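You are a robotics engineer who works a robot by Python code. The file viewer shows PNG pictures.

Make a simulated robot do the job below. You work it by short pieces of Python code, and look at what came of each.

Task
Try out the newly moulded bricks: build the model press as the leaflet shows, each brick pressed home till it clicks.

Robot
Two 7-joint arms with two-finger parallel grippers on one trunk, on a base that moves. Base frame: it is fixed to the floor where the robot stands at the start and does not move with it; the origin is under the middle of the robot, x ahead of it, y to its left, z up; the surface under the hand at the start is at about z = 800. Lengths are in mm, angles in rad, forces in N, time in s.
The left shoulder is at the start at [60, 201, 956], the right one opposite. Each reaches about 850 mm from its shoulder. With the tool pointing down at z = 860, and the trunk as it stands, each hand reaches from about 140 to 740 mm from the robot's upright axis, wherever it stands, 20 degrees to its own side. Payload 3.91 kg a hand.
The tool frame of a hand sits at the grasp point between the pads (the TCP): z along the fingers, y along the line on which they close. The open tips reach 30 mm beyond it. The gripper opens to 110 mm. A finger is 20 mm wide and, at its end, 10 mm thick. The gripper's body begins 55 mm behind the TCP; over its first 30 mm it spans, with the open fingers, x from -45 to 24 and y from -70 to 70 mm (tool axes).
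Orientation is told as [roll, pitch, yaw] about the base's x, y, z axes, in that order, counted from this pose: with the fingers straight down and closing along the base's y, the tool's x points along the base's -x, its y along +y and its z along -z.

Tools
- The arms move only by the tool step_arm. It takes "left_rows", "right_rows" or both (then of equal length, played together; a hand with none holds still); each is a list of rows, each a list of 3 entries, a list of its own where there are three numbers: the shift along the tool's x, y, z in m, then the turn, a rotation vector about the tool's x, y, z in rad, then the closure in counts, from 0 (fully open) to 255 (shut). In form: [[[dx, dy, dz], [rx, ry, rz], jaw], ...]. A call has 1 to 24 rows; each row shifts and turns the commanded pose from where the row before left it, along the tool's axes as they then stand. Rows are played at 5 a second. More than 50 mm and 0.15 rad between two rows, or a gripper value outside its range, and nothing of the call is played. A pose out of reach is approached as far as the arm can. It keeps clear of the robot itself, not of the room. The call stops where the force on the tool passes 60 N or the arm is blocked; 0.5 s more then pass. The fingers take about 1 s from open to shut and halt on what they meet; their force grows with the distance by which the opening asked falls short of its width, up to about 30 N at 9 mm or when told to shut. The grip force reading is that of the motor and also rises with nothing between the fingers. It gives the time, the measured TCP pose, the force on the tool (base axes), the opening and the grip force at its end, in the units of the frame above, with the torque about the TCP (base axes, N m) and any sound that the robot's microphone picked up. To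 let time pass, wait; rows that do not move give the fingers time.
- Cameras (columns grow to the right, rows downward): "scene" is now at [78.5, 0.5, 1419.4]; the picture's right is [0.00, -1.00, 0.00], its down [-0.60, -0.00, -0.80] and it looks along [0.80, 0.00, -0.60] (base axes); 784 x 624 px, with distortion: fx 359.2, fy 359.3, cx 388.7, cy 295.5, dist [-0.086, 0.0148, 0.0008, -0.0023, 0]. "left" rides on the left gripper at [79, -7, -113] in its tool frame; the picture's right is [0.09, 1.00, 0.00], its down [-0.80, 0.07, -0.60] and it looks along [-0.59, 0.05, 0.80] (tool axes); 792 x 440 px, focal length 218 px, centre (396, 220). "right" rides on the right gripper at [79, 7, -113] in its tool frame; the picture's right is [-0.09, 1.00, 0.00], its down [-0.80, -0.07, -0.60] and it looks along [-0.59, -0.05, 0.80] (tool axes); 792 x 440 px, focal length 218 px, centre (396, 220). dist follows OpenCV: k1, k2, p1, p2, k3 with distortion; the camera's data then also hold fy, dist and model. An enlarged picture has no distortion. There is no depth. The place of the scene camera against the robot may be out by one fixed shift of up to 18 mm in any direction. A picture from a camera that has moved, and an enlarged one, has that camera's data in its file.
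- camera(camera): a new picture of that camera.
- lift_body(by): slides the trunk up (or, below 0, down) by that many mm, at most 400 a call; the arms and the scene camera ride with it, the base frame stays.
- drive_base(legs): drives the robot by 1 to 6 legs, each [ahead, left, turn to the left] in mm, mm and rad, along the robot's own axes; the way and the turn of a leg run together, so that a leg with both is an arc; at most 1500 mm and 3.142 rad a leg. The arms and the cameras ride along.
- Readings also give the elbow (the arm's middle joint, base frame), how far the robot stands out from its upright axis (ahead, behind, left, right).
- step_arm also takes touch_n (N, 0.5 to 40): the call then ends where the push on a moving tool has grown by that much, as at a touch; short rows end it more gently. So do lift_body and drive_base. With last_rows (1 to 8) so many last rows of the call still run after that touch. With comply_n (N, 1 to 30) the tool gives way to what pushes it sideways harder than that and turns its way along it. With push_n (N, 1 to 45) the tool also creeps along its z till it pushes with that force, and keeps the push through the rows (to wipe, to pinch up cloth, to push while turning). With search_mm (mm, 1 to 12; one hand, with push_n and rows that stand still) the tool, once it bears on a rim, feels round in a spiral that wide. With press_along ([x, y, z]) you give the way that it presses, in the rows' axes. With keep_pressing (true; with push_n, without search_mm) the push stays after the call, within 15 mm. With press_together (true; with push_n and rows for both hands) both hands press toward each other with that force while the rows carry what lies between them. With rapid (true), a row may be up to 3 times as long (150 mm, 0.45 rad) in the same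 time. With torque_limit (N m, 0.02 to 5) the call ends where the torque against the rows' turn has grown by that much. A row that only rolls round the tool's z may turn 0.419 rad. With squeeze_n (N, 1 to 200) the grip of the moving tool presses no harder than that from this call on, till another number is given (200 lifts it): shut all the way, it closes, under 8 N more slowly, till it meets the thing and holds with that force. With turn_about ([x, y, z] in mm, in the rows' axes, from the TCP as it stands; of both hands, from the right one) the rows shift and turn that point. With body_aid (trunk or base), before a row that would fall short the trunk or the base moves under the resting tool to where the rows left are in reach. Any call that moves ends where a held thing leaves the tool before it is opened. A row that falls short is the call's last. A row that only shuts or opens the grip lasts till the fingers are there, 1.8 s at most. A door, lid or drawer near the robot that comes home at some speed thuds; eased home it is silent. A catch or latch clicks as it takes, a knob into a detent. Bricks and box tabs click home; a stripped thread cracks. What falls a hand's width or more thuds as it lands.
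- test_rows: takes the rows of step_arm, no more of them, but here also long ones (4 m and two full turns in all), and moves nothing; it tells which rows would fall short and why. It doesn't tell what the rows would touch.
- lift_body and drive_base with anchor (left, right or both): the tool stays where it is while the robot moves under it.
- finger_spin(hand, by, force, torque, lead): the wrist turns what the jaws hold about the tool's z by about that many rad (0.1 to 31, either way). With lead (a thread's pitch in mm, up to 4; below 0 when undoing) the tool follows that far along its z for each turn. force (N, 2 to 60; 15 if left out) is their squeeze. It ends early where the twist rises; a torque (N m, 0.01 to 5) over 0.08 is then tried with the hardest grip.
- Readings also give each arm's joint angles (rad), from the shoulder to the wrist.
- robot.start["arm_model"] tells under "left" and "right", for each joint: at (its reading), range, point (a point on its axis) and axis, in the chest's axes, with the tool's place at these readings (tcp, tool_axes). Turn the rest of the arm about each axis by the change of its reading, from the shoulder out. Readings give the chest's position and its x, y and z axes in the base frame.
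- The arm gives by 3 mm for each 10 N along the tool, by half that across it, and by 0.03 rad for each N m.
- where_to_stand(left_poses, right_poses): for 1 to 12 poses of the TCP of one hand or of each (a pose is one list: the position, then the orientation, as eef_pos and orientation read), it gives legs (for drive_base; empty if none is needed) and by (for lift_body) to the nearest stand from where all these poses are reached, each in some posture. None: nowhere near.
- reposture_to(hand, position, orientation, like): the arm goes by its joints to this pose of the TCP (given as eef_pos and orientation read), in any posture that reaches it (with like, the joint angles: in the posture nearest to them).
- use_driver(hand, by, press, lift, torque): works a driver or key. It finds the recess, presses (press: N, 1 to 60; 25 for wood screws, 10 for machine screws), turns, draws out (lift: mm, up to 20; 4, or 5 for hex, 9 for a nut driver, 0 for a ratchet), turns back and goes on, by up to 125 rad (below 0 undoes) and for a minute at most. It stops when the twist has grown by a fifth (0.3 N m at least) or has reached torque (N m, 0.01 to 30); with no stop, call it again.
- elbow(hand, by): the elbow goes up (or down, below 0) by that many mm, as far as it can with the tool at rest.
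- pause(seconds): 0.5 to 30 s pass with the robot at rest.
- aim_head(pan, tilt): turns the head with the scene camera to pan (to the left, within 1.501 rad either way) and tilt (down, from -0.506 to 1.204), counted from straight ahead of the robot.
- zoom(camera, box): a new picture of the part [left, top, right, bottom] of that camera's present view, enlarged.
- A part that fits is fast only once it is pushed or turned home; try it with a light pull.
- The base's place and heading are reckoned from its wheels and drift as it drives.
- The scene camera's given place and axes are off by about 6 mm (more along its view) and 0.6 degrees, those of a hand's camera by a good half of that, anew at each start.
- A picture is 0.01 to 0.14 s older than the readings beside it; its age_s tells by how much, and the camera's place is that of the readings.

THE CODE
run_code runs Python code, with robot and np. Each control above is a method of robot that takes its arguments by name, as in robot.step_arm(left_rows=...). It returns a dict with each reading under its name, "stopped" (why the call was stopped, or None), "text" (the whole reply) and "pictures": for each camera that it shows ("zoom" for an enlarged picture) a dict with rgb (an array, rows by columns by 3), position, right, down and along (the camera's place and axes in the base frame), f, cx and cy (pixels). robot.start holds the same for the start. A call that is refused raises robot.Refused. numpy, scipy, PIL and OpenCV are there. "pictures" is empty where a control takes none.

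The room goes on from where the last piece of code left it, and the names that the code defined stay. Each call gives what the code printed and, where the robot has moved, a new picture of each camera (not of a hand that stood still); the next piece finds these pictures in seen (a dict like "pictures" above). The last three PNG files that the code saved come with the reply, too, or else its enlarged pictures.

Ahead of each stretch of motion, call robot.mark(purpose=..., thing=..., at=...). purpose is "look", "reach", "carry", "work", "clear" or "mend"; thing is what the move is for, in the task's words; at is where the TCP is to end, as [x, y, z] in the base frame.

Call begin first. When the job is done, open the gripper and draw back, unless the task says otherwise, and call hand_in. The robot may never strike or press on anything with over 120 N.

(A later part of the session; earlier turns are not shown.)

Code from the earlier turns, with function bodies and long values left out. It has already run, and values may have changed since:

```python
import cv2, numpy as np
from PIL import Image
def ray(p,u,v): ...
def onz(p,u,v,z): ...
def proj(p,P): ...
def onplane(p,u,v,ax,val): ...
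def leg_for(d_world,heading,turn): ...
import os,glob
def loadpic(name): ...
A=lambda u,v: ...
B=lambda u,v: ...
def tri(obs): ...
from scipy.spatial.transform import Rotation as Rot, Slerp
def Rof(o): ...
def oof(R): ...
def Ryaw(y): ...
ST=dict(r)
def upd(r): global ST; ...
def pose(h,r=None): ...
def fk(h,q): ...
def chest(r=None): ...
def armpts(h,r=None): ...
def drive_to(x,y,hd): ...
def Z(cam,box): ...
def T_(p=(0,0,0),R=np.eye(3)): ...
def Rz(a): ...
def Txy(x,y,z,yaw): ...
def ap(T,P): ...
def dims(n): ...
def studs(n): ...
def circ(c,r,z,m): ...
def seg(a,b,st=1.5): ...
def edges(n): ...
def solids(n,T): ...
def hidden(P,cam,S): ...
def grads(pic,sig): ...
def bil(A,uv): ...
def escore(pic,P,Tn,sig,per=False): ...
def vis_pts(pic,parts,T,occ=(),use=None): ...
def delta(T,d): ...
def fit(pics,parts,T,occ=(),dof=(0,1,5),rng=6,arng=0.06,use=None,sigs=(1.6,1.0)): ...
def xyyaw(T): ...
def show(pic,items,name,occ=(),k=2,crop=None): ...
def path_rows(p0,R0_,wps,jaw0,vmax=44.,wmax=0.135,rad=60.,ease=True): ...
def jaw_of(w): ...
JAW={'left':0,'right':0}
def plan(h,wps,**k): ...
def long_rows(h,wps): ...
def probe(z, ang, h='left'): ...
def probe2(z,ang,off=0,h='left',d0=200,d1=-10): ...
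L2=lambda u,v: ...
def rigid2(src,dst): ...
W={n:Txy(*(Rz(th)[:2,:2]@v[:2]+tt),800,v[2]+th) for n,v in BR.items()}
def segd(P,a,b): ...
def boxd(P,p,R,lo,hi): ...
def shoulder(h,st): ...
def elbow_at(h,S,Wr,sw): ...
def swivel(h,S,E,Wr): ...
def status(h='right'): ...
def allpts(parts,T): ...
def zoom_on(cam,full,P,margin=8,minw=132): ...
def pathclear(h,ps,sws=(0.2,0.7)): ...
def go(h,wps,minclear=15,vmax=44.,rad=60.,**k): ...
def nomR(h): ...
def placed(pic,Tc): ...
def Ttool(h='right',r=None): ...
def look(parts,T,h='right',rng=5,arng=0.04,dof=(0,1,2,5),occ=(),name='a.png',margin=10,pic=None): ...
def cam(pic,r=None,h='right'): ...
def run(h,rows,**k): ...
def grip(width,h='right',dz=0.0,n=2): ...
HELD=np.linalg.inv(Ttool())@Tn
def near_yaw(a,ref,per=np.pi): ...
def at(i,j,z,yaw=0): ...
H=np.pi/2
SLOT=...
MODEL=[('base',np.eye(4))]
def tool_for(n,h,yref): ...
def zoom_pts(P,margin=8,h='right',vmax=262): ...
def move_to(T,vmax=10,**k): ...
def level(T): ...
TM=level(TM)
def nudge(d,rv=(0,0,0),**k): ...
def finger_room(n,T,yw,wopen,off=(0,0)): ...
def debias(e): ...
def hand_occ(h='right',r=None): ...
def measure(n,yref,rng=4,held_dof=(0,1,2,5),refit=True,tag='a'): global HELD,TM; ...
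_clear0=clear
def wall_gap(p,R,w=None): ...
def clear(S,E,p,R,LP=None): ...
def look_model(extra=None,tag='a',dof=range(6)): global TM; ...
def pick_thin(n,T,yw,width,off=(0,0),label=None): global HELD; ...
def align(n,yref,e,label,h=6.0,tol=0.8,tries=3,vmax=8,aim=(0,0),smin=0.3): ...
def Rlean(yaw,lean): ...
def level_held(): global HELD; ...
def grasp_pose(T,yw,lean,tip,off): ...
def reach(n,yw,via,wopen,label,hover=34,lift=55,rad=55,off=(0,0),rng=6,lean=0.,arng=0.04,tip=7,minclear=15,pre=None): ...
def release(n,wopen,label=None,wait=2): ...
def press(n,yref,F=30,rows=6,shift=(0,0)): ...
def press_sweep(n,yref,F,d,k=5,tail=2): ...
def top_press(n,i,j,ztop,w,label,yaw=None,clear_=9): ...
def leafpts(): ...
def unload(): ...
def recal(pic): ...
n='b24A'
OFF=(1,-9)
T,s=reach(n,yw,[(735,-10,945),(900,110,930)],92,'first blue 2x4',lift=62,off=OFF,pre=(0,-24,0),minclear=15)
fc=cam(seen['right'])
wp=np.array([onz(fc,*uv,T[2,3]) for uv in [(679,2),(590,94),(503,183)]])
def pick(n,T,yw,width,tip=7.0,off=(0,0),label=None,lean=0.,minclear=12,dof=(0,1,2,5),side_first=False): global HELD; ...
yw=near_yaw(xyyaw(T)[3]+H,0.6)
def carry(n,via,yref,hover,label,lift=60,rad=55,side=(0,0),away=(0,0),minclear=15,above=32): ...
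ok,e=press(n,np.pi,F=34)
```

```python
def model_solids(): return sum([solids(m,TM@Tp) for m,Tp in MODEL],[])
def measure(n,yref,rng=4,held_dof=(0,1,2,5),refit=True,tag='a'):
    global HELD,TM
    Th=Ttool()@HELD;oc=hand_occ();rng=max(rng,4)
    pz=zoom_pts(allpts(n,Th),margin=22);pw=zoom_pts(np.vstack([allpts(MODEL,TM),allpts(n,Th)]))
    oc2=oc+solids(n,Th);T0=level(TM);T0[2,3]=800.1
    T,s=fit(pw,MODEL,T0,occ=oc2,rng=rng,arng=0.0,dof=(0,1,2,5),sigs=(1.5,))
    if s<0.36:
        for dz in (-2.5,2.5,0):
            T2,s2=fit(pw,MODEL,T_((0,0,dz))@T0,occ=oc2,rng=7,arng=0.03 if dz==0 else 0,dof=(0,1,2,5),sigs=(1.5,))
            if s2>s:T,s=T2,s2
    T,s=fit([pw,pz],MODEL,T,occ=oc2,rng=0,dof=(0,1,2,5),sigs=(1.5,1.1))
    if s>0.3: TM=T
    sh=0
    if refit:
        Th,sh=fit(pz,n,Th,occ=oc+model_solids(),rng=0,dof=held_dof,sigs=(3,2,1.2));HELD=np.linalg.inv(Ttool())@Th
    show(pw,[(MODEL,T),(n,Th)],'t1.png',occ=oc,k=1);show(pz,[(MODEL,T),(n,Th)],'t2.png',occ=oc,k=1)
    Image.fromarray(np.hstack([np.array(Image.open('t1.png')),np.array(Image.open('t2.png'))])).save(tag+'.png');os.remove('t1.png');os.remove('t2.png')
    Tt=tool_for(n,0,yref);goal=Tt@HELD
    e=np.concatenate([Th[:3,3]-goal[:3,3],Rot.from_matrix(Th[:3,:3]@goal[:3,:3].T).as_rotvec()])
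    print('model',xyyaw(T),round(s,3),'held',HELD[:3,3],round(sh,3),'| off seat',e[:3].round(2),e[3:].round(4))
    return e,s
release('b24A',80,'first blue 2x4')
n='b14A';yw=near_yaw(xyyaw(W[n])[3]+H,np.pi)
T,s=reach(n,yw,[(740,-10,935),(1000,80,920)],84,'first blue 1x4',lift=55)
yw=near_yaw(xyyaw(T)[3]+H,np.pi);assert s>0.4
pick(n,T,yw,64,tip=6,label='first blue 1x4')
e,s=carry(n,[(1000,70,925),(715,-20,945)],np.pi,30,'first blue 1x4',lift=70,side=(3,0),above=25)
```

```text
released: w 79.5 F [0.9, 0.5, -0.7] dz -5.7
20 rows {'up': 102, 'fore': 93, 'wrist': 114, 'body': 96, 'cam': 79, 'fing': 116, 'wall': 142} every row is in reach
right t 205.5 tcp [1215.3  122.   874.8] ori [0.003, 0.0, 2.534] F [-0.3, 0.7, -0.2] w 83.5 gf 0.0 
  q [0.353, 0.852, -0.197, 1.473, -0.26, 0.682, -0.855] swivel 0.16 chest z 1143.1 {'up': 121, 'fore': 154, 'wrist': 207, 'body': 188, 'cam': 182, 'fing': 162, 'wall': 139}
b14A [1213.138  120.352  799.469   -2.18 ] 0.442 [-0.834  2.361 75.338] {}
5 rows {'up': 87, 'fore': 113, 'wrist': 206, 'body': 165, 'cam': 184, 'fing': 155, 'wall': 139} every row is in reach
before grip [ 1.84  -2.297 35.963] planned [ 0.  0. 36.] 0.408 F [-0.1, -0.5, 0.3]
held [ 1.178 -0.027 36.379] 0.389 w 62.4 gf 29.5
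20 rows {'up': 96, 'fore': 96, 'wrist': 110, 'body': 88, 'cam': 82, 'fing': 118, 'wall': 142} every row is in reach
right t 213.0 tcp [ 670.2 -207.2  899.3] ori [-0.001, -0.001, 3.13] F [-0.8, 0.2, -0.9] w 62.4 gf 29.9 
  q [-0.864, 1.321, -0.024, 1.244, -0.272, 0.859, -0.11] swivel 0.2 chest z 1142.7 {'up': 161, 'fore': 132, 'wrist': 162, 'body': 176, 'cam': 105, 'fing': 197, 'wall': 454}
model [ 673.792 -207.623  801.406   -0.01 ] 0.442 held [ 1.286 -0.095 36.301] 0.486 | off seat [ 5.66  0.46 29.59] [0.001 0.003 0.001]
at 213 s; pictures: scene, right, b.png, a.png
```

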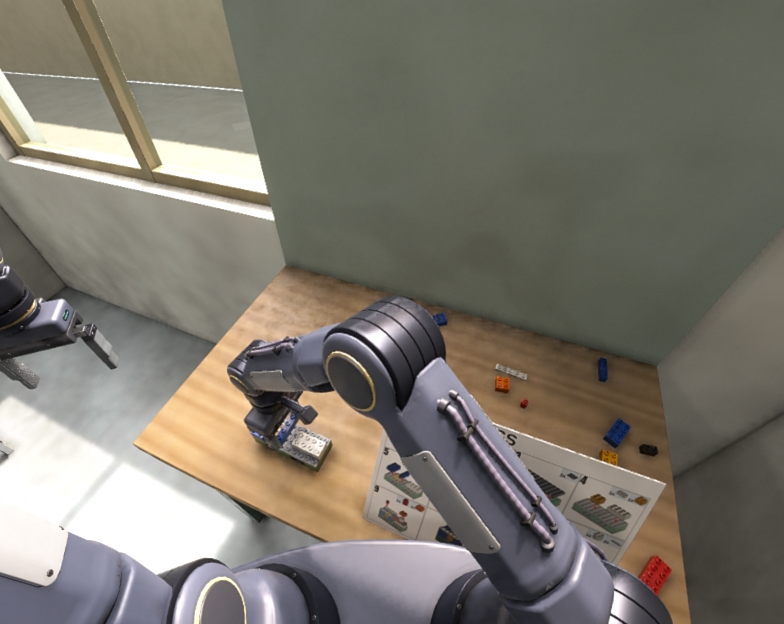

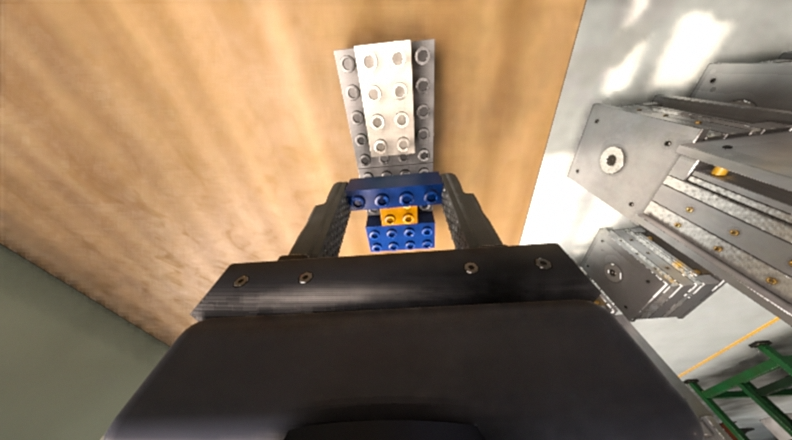

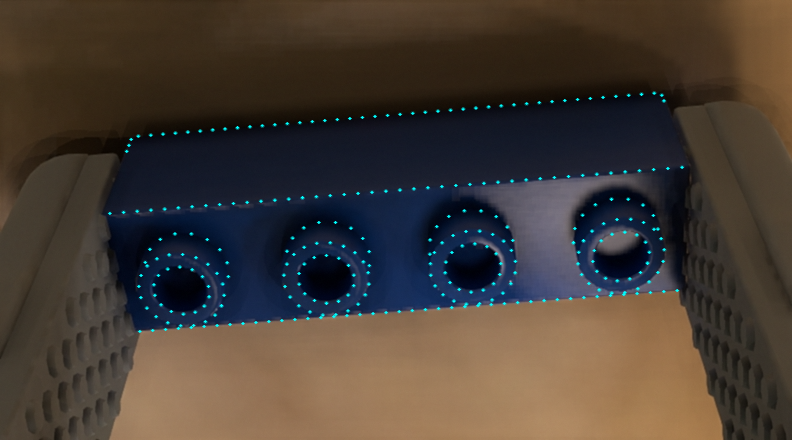

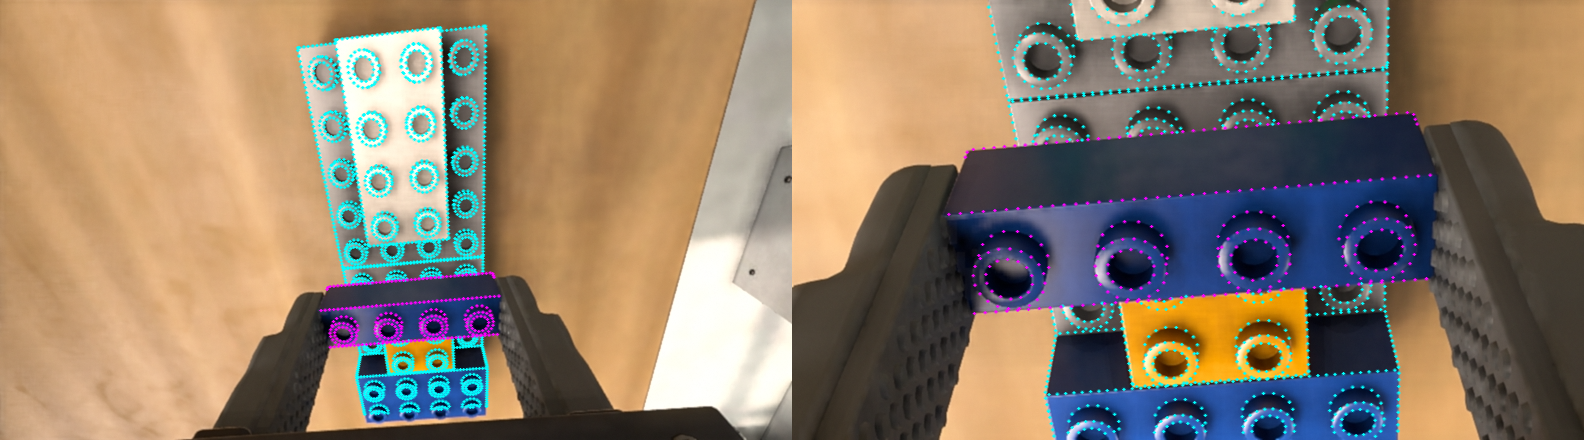

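```python
def compl(): return float(np.clip(0.37+0.0014*(724-ST['right_eef_pos'][0]),0.36,0.53))
def release(n,wopen,label=None,wait=2):
    F=ST['right_contact_force'][2];j=jaw_of(wopen)
    p,R=pose('right');robot.mark(purpose='clear',thing=label or n,at=(p+[0,0,60]).round(1).tolist())
    rows=[[(R.T@np.array([0,0,max(F-1,0)*compl()/1000])).tolist(),[0,0,0],JAW['right']]]+[[[0,0,0],[0,0,0],j]]*wait
    r=run('right',rows);print('released: w',ST['right_width'],'F',ST['right_contact_force'],'dz',round(ST['right_eef_pos'][2]-p[2],1))
    if n not in [m[0] for m in MODEL]: MODEL.append((n,SLOT[n]))
e=align(n,np.pi,e,'first blue 1x4',tol=0.55,aim=(0.2,0),h=6.2,tries=4)
ok,e=press(n,np.pi,F=28);print(ok)
```

```text
model [ 674.854 -207.96   800.415   -0.01 ] 0.436 held [ 1.286 -0.095 36.301] 0 | off seat [1.2  0.79 8.48] [0.001 0.003 0.001]
model [ 675.059 -207.636  798.948   -0.01 ] 0.433 held [ 1.286 -0.095 36.301] 0 | off seat [ 0.09 -0.43  5.55] [0.001 0.003 0.001]
>> ['heard: click']
F [5.0, -0.7, 28.5] M [0.01, -0.21, -0.01] t 216.2
model [ 674.299 -207.032  799.359   -0.009] 0.439 held [ 1.581 -0.056 35.833] 0.487 | off seat [-0.39  0.04 -0.39] [ 0.004  0.004 -0.001]
True
at 216 s; pictures: scene, right, a.png
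```

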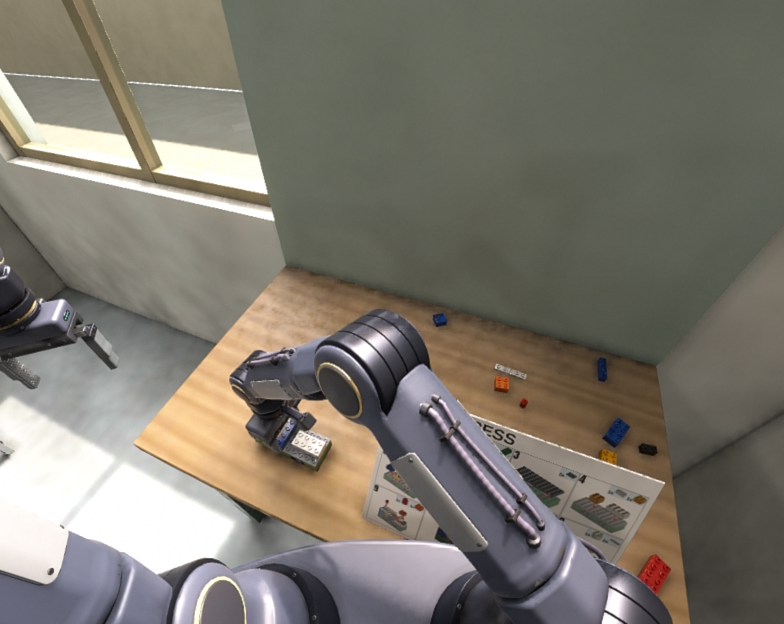

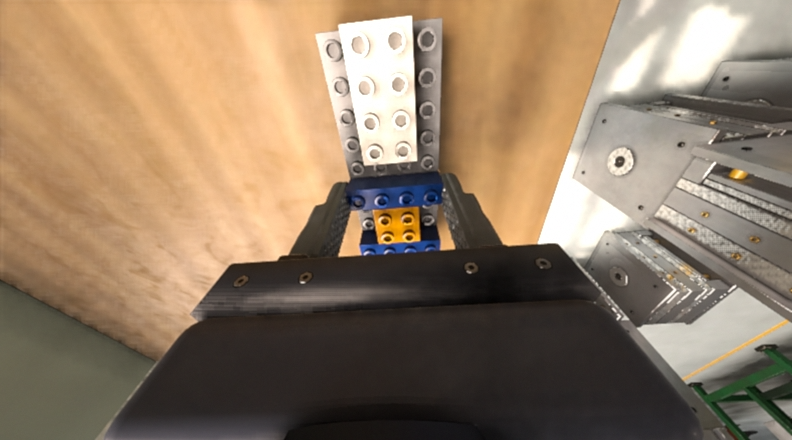

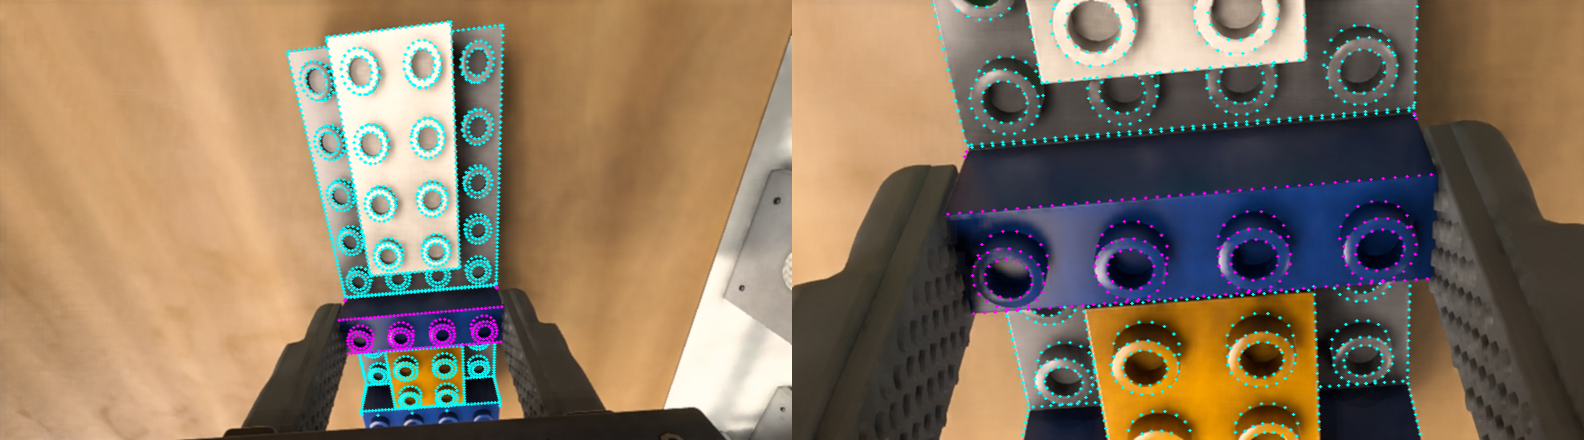

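```python
S=armpts('right')[0][1]
for n_,yws,w in (('yelB',(H,np.pi),48),('red',(1.03,1.03+np.pi,1.03+H),50),('whr',(-0.18+np.pi,-0.18+H),50),('black',(0.13+H,0.13+3*H),50),('b24B',(2.68,),84),('w15B',(2.62,),100),('w15A',(H-0.04,),100),('orange',(1.75,1.75+H),48),('redr',(H,2.4,np.pi),34)):
    for yw in yws:
        g,Rg=grasp_pose(level(W[n_]),yw,0,7,(0,0));o={}
        for dz in (0,35,70):
          for sw in (0.1,0.5):
            E=elbow_at('right',S,g+[0,0,dz]-205*Rg[:,2],sw)
            for k,v in _clear0(S,E,g+[0,0,dz],Rg).items(): o[k]=min(o.get(k,999),round(v))
        print(n_,xyyaw(W[n_])[[0,1,3]],round(yw,2),o,finger_room(n_,W[n_],yw,w))
```

```text
yelB [1327.362   15.535   -1.59 ] 1.57 {'up': 131, 'fore': 65, 'wrist': 101, 'body': 117, 'cam': 49, 'fing': 97} {}
yelB [1327.362   15.535   -1.59 ] 3.14 {'up': 131, 'fore': 65, 'wrist': 101, 'body': 94, 'cam': 146, 'fing': 46} {'b24B': np.float64(3.4)}
red [1421.055 -183.722    1.031] 1.03 {'up': 166, 'fore': 63, 'wrist': 64, 'body': 40, 'cam': 55, 'fing': 59} {}
red [1421.055 -183.722    1.031] 4.17 {'up': 166, 'fore': 63, 'wrist': 64, 'body': 40, 'cam': 123, 'fing': 59} {}
red [1421.055 -183.722    1.031] 2.6 {'up': 166, 'fore': 63, 'wrist': 64, 'body': 53, 'cam': 153, 'fing': 72} {}
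whr [1392.729 -277.847   -0.176] 2.96 {'up': 168, 'fore': 88, 'wrist': 59, 'body': 61, 'cam': 155, 'fing': 72} {}
whr [1392.729 -277.847   -0.176] 1.39 {'up': 168, 'fore': 88, 'wrist': 59, 'body': 25, 'cam': 116, 'fing': 22} {}
black [1417.279   71.832    0.125] 1.7 {'up': 115, 'fore': 114, 'wrist': 183, 'body': 160, 'cam': 140, 'fing': 153} {'b24B': np.float64(15.9)}
black [1417.279   71.832    0.125] 4.84 {'up': 115, 'fore': 114, 'wrist': 183, 'body': 160, 'cam': 266, 'fing': 153} {'b24B': np.float64(15.9)}
b24B [1347.074   89.      -2.034] 2.68 {'up': 111, 'fore': 106, 'wrist': 176, 'body': 144, 'cam': 191, 'fing': 122} {'yelB': np.float64(2.2)}
w15B [1392.393  -60.351   -2.086] 2.62 {'up': 146, 'fore': 46, 'wrist': 62, 'body': 55, 'cam': 126, 'fing': 45} {}
w15A [1083.17   163.357   -0.044] 1.53 {'up': 78, 'fore': 142, 'wrist': 244, 'body': 239, 'cam': 194, 'fing': 242} {}
orange [1068.201  113.096   -1.391] 1.75 {'up': 92, 'fore': 135, 'wrist': 198, 'body': 185, 'cam': 143, 'fing': 183} {}
orange [1068.201  113.096   -1.391] 3.32 {'up': 92, 'fore': 135, 'wrist': 198, 'body': 160, 'cam': 229, 'fing': 141} {'w15A': np.float64(2.9)}
redr [1129.874   80.474    0.018] 1.57 {'up': 103, 'fore': 118, 'wrist': 165, 'body': 165, 'cam': 113, 'fing': 161} {'orange': np.float64(15.0)}
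redr [1129.874   80.474    0.018] 2.4 {'up': 103, 'fore': 118, 'wrist': 165, 'body': 134, 'cam': 127, 'fing': 119} {}
redr [1129.874   80.474    0.018] 3.14 {'up': 103, 'fore': 118, 'wrist': 165, 'body': 136, 'cam': 189, 'fing': 109} {}
at 216 s; pictures: none, as the robot has not moved
```

```python
release('b14A',80,'first blue 1x4')
n='yelB';yw=near_yaw(xyyaw(W[n])[3],H,H)
T,s=reach(n,yw,[(735,-10,935),(1050,60,920)],52,'second yellow 2x2',lift=55)
yw=near_yaw(xyyaw(T)[3],H,H);assert s>0.38
pick(n,T,yw,32,tip=6.5,label='second yellow 2x2')
e,s=carry(n,[(1050,60,930),(700,-15,955)],np.pi,17,'second yellow 2x2',lift=72,away=(0,10))
```

```text
released: w 79.5 F [0.4, -0.5, 0.6] dz 0.4
22 rows {'up': 104, 'fore': 72, 'wrist': 101, 'body': 92, 'cam': 54, 'fing': 104, 'wall': 211} every row is in reach
right t 222.6 tcp [1326.5   17.   871.7] ori [0.001, -0.001, 1.554] F [0.4, -0.5, 0.5] w 52.3 gf 0.0 
  q [0.499, 0.675, -0.372, 1.798, -0.04, 0.456, -0.328] swivel 0.02 chest z 1143.8 {'up': 142, 'fore': 87, 'wrist': 102, 'body': 136, 'cam': 67, 'fing': 106, 'wall': 263}
yelB [1326.034   14.856  800.454   -1.588] 0.383 [ 2.223  0.359 71.244] {}
4 rows {'up': 127, 'fore': 60, 'wrist': 101, 'body': 117, 'cam': 70, 'fing': 96, 'wall': 263} every row is in reach
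before grip [ 0.48   1.042 36.431] planned [ 0.   0.  36.5] 0.412 F [0.3, -0.5, -0.2]
held [ 0.429  0.006 36.013] 0.391 w 30.6 gf 29.6
23 rows {'up': 104, 'fore': 70, 'wrist': 104, 'body': 92, 'cam': 61, 'fing': 104, 'wall': 211} every row is in reach
right t 230.7 tcp [ 642.4 -205.   901.7] ori [0.004, -0.001, 3.123] F [-0.5, 0.1, -0.4] w 30.6 gf 30.1 
  q [-0.867, 1.388, -0.002, 1.091, -0.272, 0.951, -0.105] swivel 0.22 chest z 1144.0 {'up': 159, 'fore': 139, 'wrist': 189, 'body': 204, 'cam': 132, 'fing': 224, 'wall': 451}
model [ 673.626 -204.848  800.82    -0.007] 0.442 held [ 0.484 -0.013 36.021] 0.489 | off seat [ 1.22 -0.51 13.66] [-0.004  0.    -0.01 ]
at 231 s; pictures: scene, right, b.png, a.png
```

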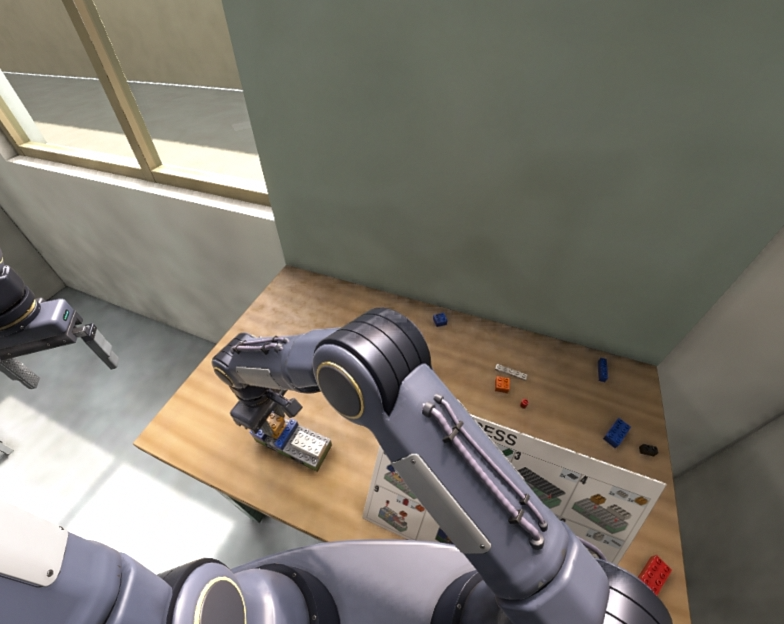

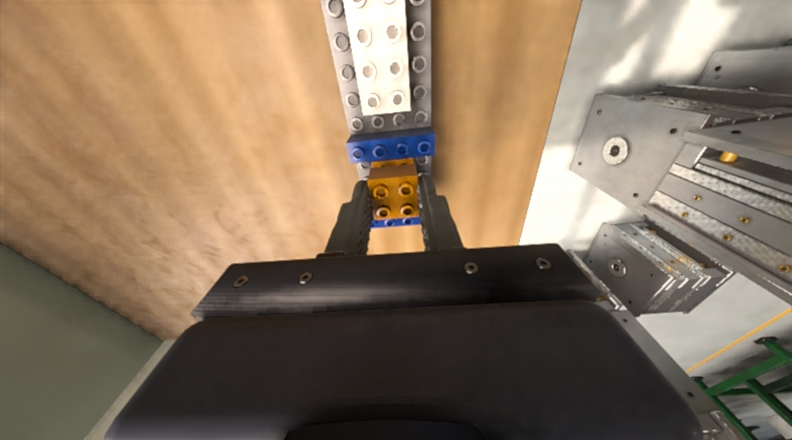

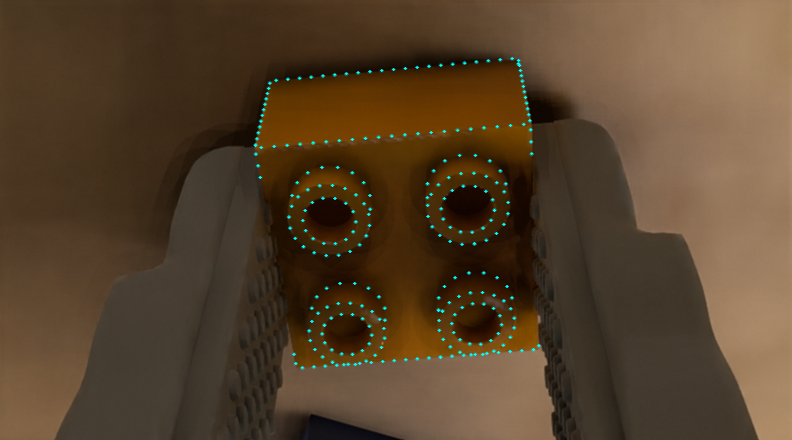

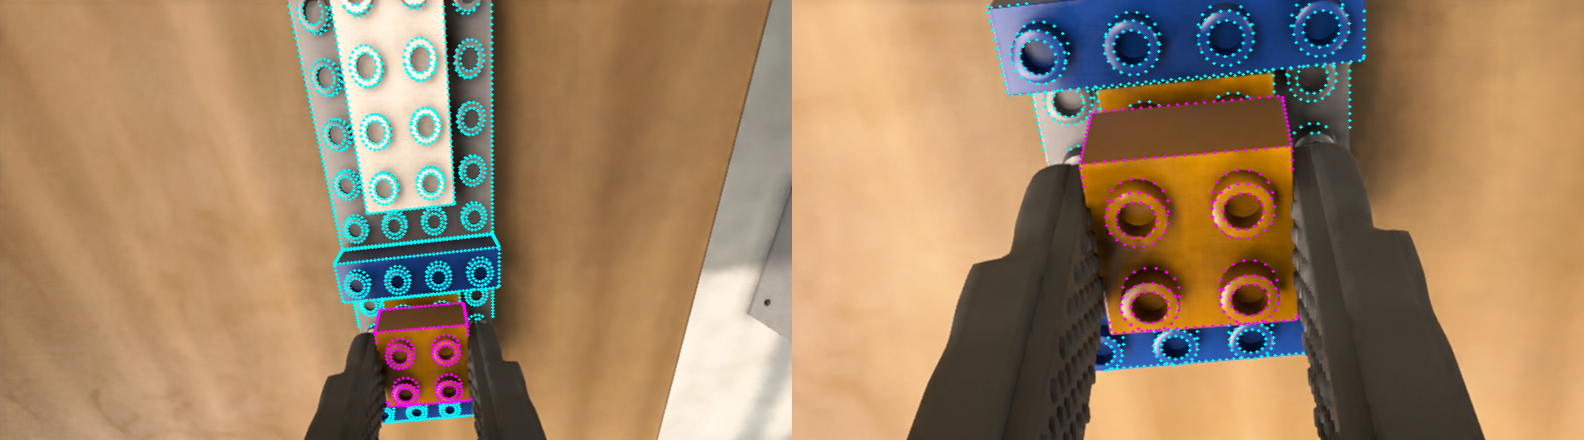

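```python
e=align(n,np.pi,e,'second yellow 2x2',tol=0.55,aim=(0.1,0),h=6.0,tries=3)
ok,e=press(n,np.pi,F=32);print(ok)
```

```text
model [ 672.954 -207.607  799.879   -0.006] 0.439 held [ 0.484 -0.013 36.021] 0 | off seat [ 0.5  -0.75  7.2 ] [-0.002 -0.003 -0.001]
model [ 674.044 -206.779  800.648   -0.006] 0.444 held [ 0.484 -0.013 36.021] 0 | off seat [0.41 0.13 6.53] [-0.002 -0.003 -0.002]
>> ['heard: click']
F [9.5, -0.2, 32.0] M [-0.11, -0.26, 0.02] t 233.5
model [ 672.543 -207.883  800.506   -0.005] 0.439 held [ 0.901  0.022 35.439] 0.488 | off seat [-0.04 -0.11  0.05] [-0.    -0.001 -0.004]
True
at 234 s; pictures: scene, right, a.png
```

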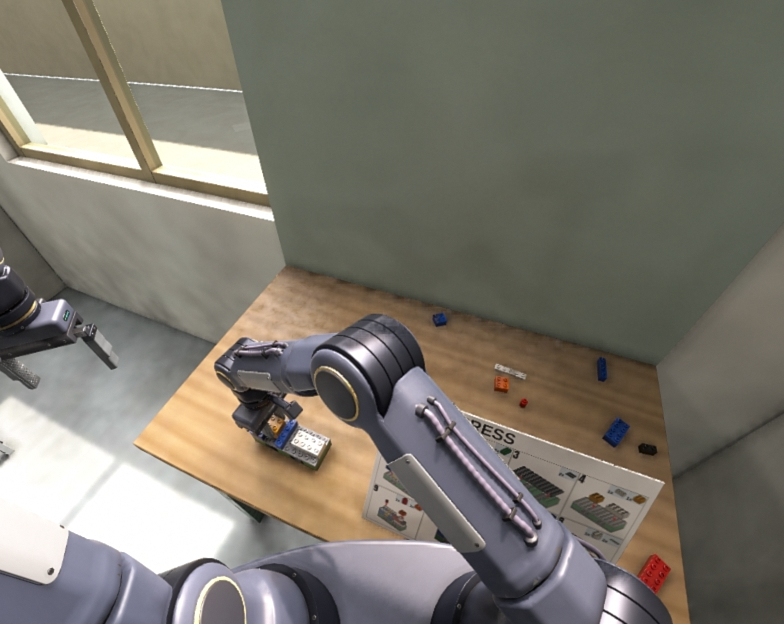

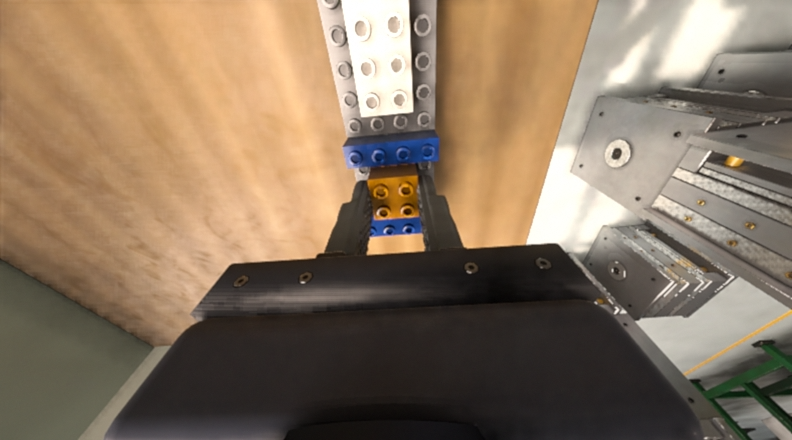

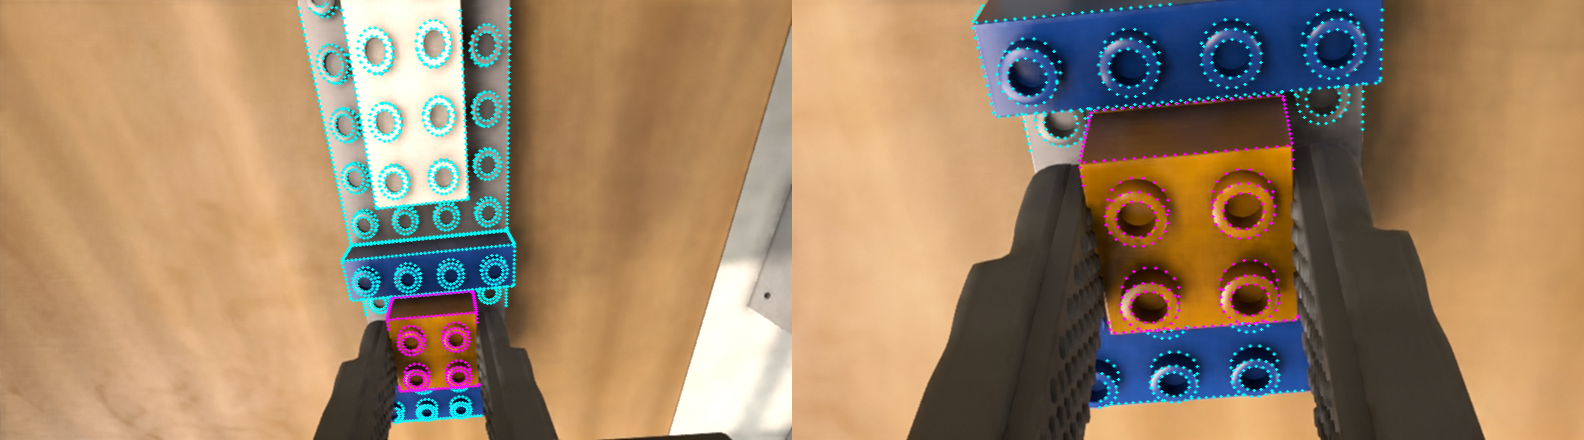

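```python
release('yelB',46,'second yellow 2x2')
n='red';yw=near_yaw(xyyaw(W[n])[3],1.0);OFF=(7,0)
g,Rg=grasp_pose(level(W[n]),yw,0,7,OFF);p,R=pose('right');J=jaw_of(54)
wps=[(p+[0,0,50],R,JAW['right']),((740,-10,945),Ryaw(2.9),J),((1150,50,935),Ryaw(2.2),J),((1440,10,930),Ryaw(1.5),J),((g[0]+14,g[1]+10,915),Rg,J),((g[0]+3,g[1],875),Rg,J)]
rows,ps=plan('right',wps,rad=70);print(len(rows),pathclear('right',ps,(0.0,0.6)))
print(robot.test_rows(right_rows=long_rows('right',[(w[0],w[1]) for w in wps]))['text'])
```

```text
released: w 46.4 F [0.2, 0.2, 1.0] dz 0.1
29 {'up': 117, 'fore': 72, 'wrist': 64, 'body': 40, 'cam': 54, 'fing': 66, 'wall': 219}
every row is in reach
at 235 s; pictures: scene, right
```

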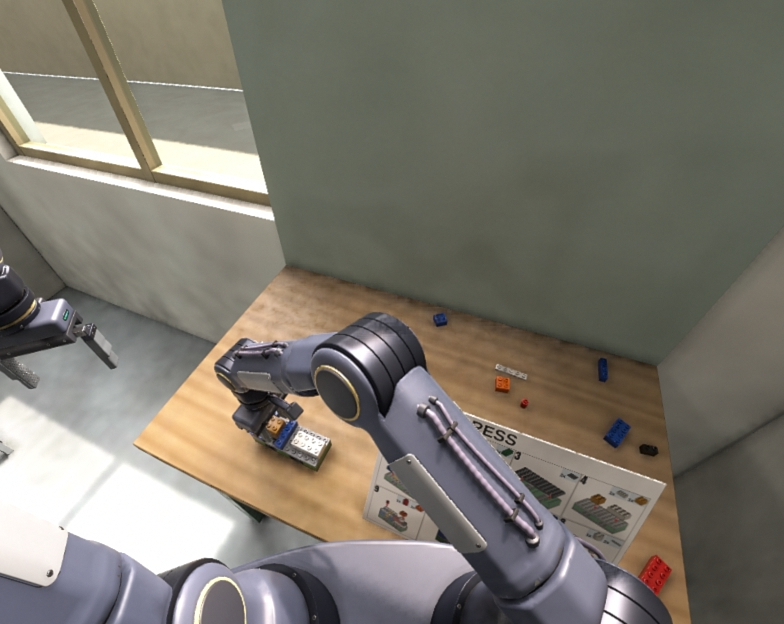

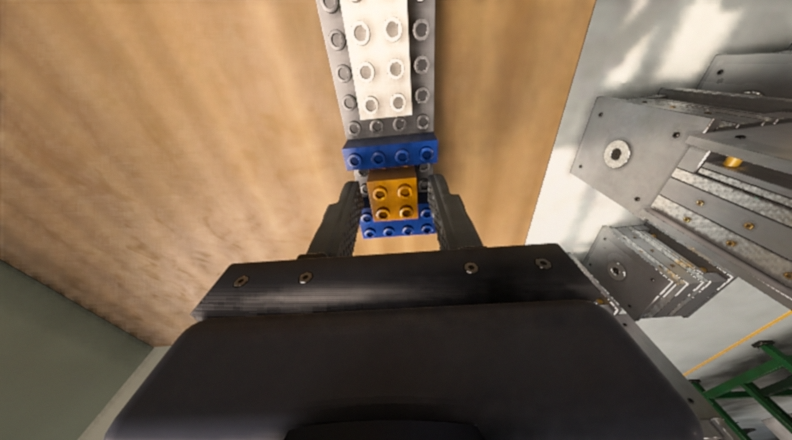

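```python
robot.mark(purpose='reach',thing='red 2x4',at=g.round(1).tolist())
r=go('right',wps[:4],rad=70);status()
rows,ps=plan('right',wps[4:],rad=40,vmax=30);m=pathclear('right',ps,(-0.25,0.6));print(m);assert min(m.values())>25
r=go('right',wps[4:],rad=40,vmax=30);status()
T0=level(W[n]);T,s,pic=look(n,T0,rng=7);print(n,xyyaw(T),round(s,3),ap(np.linalg.inv(Ttool()),T[:3,3]))
```

```text
24 rows {'up': 109, 'fore': 101, 'wrist': 96, 'body': 73, 'cam': 55, 'fing': 106, 'wall': 220} every row is in reach
right t 240.5 tcp [1437.5   10.6  928.8] ori [0.0, 0.002, 1.499] F [-0.1, 0.5, -1.0] w 53.3 gf 0.1 
  q [0.709, 0.555, -0.382, 1.621, 0.021, 0.7, -0.564] swivel -0.01 chest z 1143.2 {'up': 154, 'fore': 139, 'wrist': 144, 'body': 135, 'cam': 105, 'fing': 151, 'wall': 272}
{'up': 147, 'fore': 71, 'wrist': 64, 'body': 40, 'cam': 69, 'fing': 66, 'wall': 286}
10 rows {'up': 162, 'fore': 72, 'wrist': 64, 'body': 40, 'cam': 69, 'fing': 66, 'wall': 286} every row is in reach
right t 242.9 tcp [1424.  -188.9  874.4] ori [-0.002, 0.001, 1.032] F [0.8, -0.1, 0.2] w 53.3 gf 0.0 
  q [1.112, 0.442, -0.297, 2.18, 0.269, 0.197, -0.689] swivel -0.05 chest z 1143.2 {'up': 168, 'fore': 74, 'wrist': 68, 'body': 43, 'cam': 71, 'fing': 70, 'wall': 465}
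red [1413.071 -179.016  799.523    1.044] 0.456 [-2.951 14.601 74.845]
at 243 s; pictures: scene, right, a.png
```

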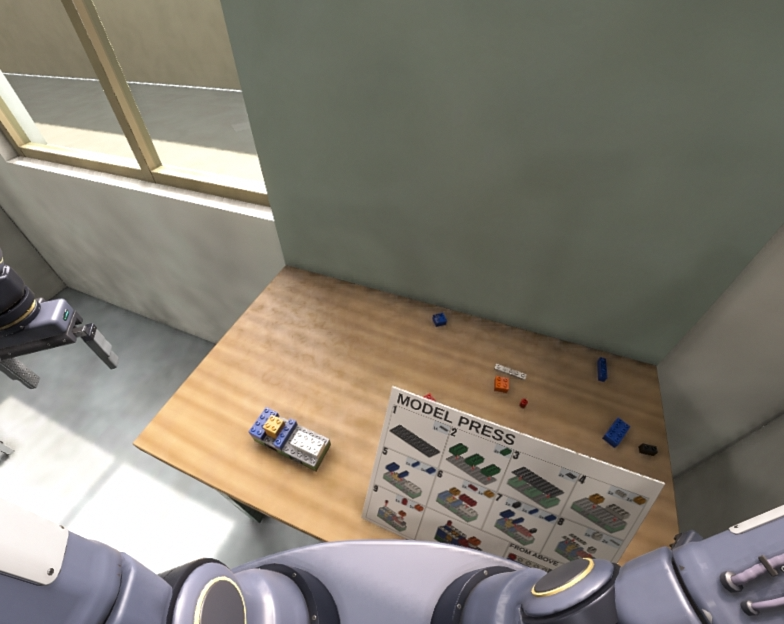

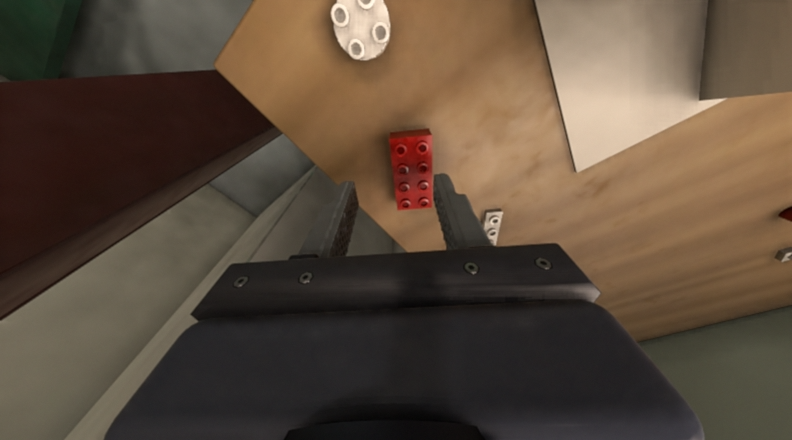

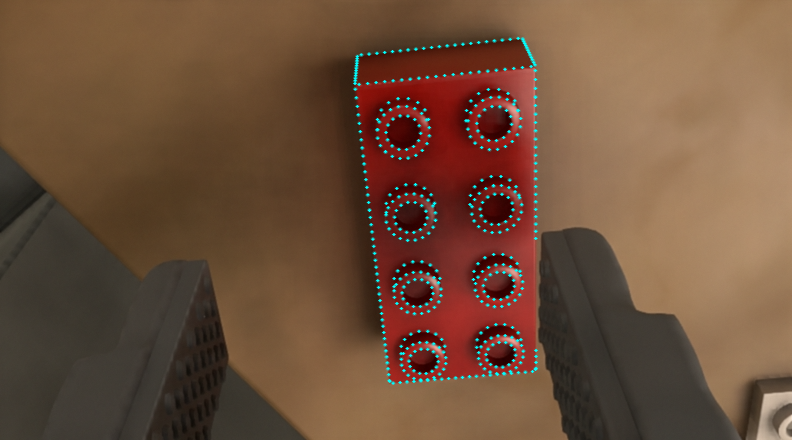

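```python
fc=cam(seen['right']);print('foot',onz(fc,578,170,803).round(1),onz(fc,534,0,803).round(1))
Tm,sm,_=look('whr',T_((-7,4,0))@level(W['whr']),rng=6,arng=0.06,name='c.png');print(xyyaw(Tm),sm)
if sm>0.33: W['whr']=Tm
yw=near_yaw(xyyaw(T)[3],1.0)
pick(n,T,yw,32,tip=6.5,off=OFF,label='red 2x4',side_first=True);status()
```

```text
foot [1295.3  -92.5  803. ] [1296.6 -224.8  803. ]
[1385.488 -273.78   799.464   -0.162] 0.47706283808864564
7 rows {'up': 168, 'fore': 52, 'wrist': 53, 'body': 30, 'cam': 47, 'fing': 49, 'wall': 461} every row is in reach
before grip [-7.501 -1.025 37.03 ] planned [-7.  -0.  36.5] 0.434 F [-0.4, 0.2, 0.0]
held [-7.232 -0.18  37.331] 0.418 w 30.6 gf 30.2
right t 245.6 tcp [1407.4 -184.1  837.6] ori [0.002, -0.005, 1.042] F [0.0, -0.4, 0.3] w 30.6 gf 30.2 
  q [1.18, 0.565, -0.185, 2.18, 0.298, 0.063, -0.698] swivel -0.01 chest z 1143.2 {'up': 161, 'fore': 50, 'wrist': 51, 'body': 34, 'cam': 46, 'fing': 47, 'wall': 460}
at 246 s; pictures: scene, right, c.png, a.png, b.png
```

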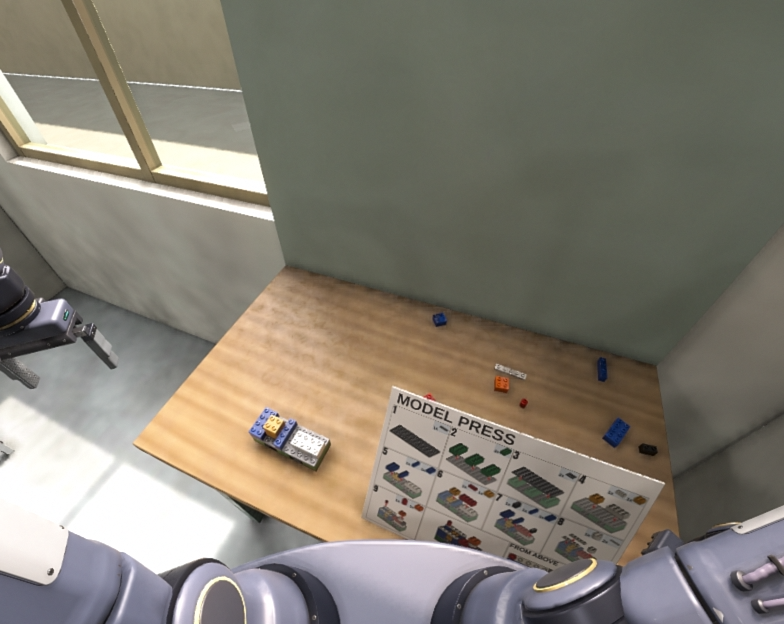

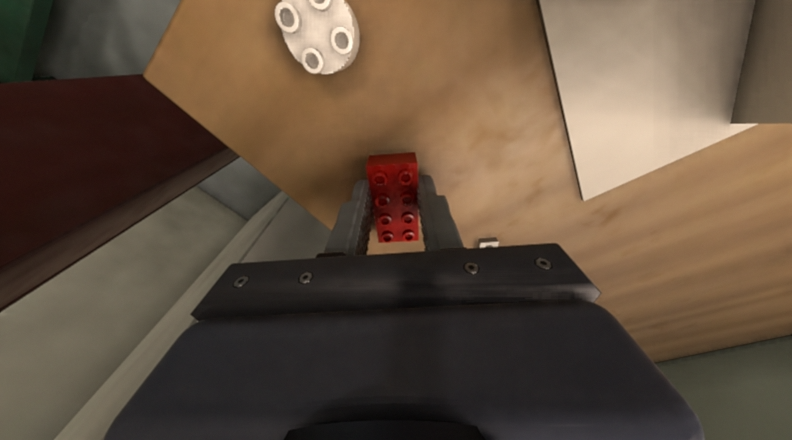

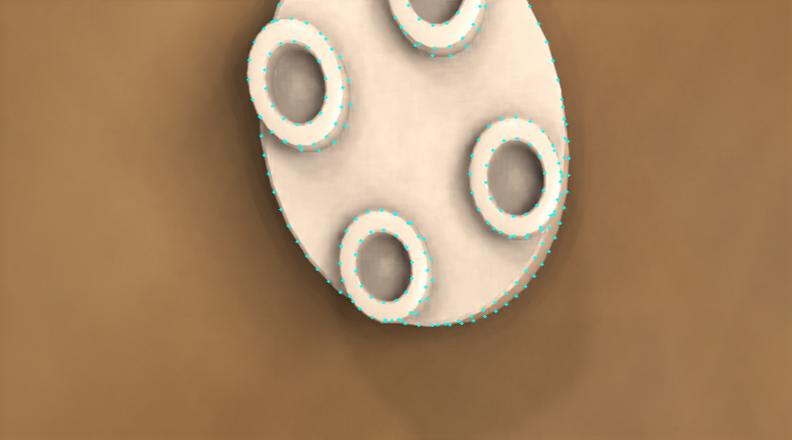

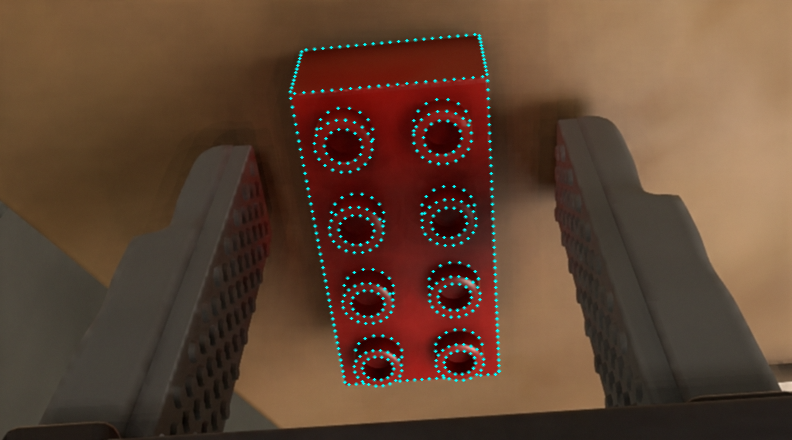

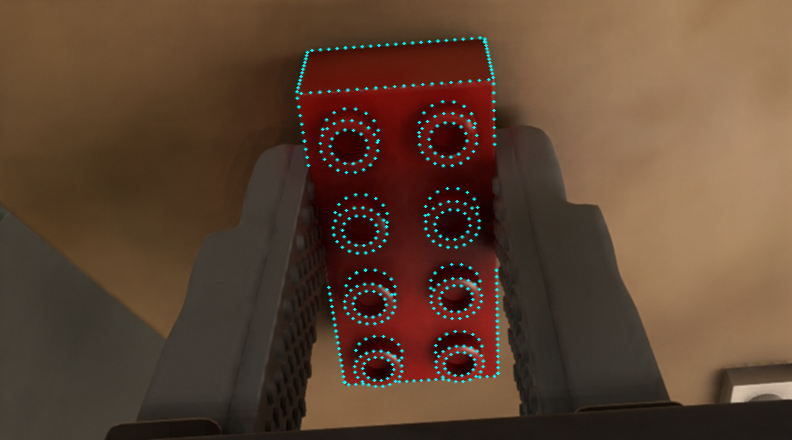

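```python
def carry(n,via,yref,hover,label,lift=60,rad=55,side=(0,0),away=(0,0),minclear=15,above=32,vmax=44.):
    level_held();Tt=T_((side[0],side[1],0))@tool_for(n,hover,yref);p,R=pose('right');J=JAW['right']
    robot.mark(purpose='carry',thing=label,at=tool_for(n,3,yref)[:3,3].round(1).tolist())
    p1=p+[away[0],away[1],lift]
    wps=[(p1,R,J)] if lift else [];P=[p1]+[np.array(v,float) for v in via]+[Tt[:3,3]+[0,0,above]]
    S=np.concatenate([[0],np.cumsum(np.linalg.norm(np.diff(P,axis=0),axis=1))]);sl=Slerp([0,S[-1]],Rot.from_matrix([R,Tt[:3,:3]]))
    wps+=[(q,sl(s).as_matrix(),J) for q,s in zip(P[1:],S[1:])]+[(Tt[:3,3],Tt[:3,:3],J)]
    r=go('right',wps,rad=rad,minclear=minclear,vmax=vmax);status()
    assert not r['stopped']
    return measure(n,yref,held_dof=(0,1,2,5))
p,R=pose('right');J=JAW['right']
robot.mark(purpose='carry',thing='red 2x4',at=tool_for(n,3,np.pi)[:3,3].round(1).tolist())
r=go('right',[(p+[18,12,70],R,J),((1440,-40,930),Ryaw(1.4),J),((1370,35,935),Ryaw(1.7),J)],rad=50,vmax=38)
e,s=carry(n,[(1100,50,940),(735,-10,955)],np.pi,17,'red 2x4',lift=0,rad=70)
```

```text
10 rows {'up': 158, 'fore': 57, 'wrist': 55, 'body': 34, 'cam': 53, 'fing': 54, 'wall': 246} every row is in reach
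22 rows {'up': 111, 'fore': 89, 'wrist': 98, 'body': 78, 'cam': 53, 'fing': 111, 'wall': 219} every row is in reach
right t 253.4 tcp [ 711.1 -209.8  905.4] ori [-0.003, -0.002, -3.129] F [0.1, -0.4, 0.4] w 30.6 gf 29.9 
  q [-0.86, 1.215, -0.037, 1.442, -0.284, 0.766, -0.12] swivel 0.2 chest z 1143.2 {'up': 166, 'fore': 119, 'wrist': 123, 'body': 136, 'cam': 65, 'fing': 155, 'wall': 459}
model [ 673.192 -206.299  798.989   -0.008] 0.419 held [-7.255 -0.155 37.434] 0.464 | off seat [-1.42 -3.06 17.79] [ 0.003 -0.003  0.007]
at 253 s; pictures: scene, right, a.png
```

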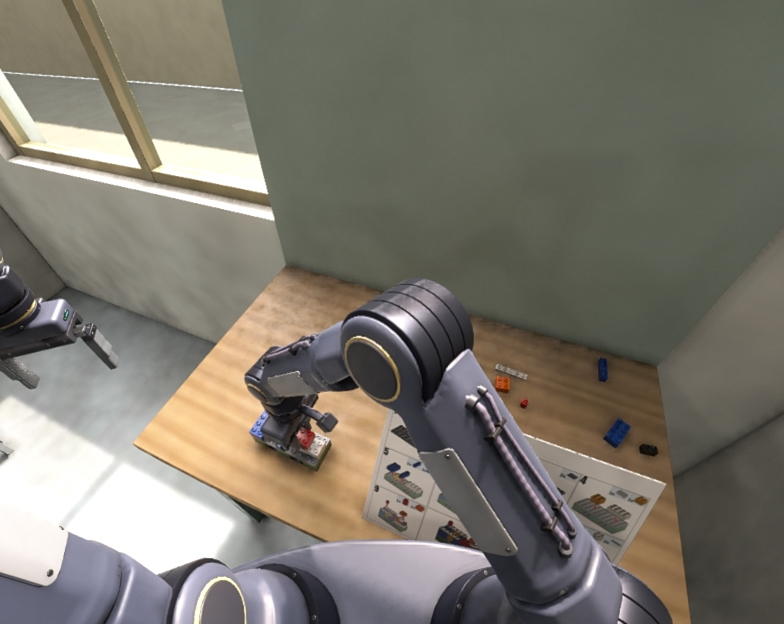

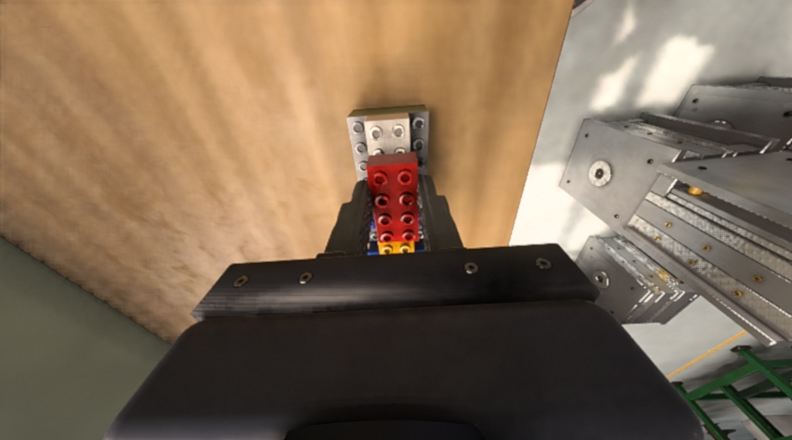

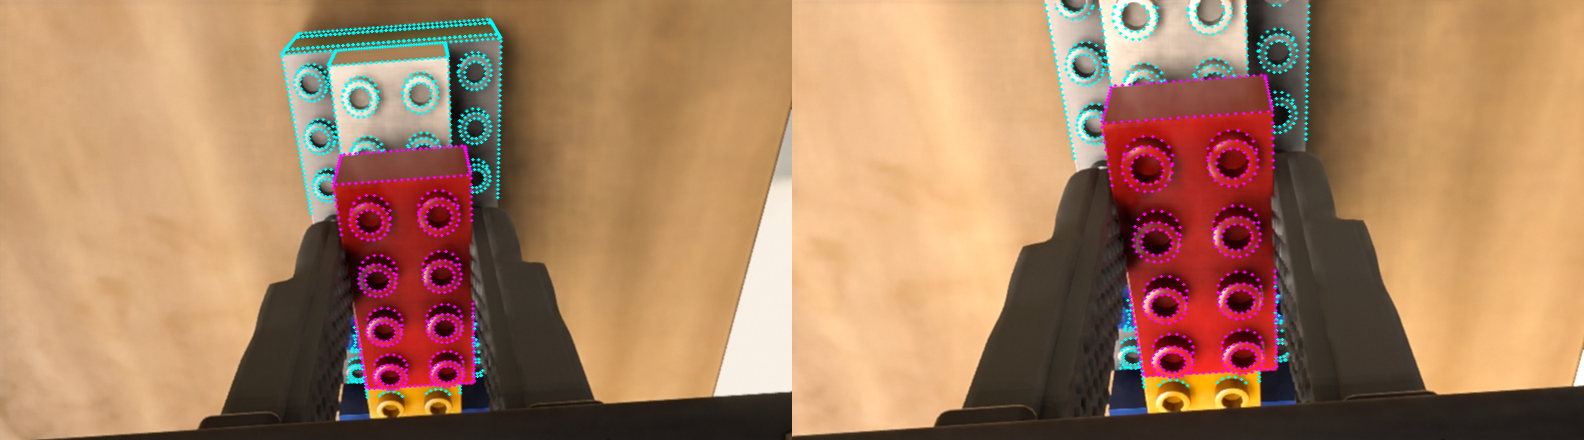

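```python
e=align(n,np.pi,e,'red 2x4',tol=0.55,aim=(0.3,0),h=6.0,tries=3)
ok,e=press(n,np.pi,F=33);print(ok)
```

```text
model [ 673.44  -206.104  800.64    -0.007] 0.425 held [-7.255 -0.155 37.434] 0 | off seat [ 1.88 -0.15  5.41] [ 0.003 -0.007 -0.002]
model [ 671.91  -205.542  800.988   -0.006] 0.425 held [-7.255 -0.155 37.434] 0 | off seat [1.11 0.64 5.62] [-0.003  0.001 -0.003]
model [ 672.16  -205.419  800.883   -0.007] 0.424 held [-7.255 -0.155 37.434] 0 | off seat [0.76 0.33 5.83] [-0.003  0.001 -0.002]
Traceback (most recent call last):
  File "code95", line 1, in <module>
    e=align(n,np.pi,e,'red 2x4',tol=0.55,aim=(0.3,0),h=6.0,tries=3)
  File "code63", line 13, in align
    raise Exception('not aligned')
Exception: not aligned
at 255 s; pictures: scene, right, a.png
```

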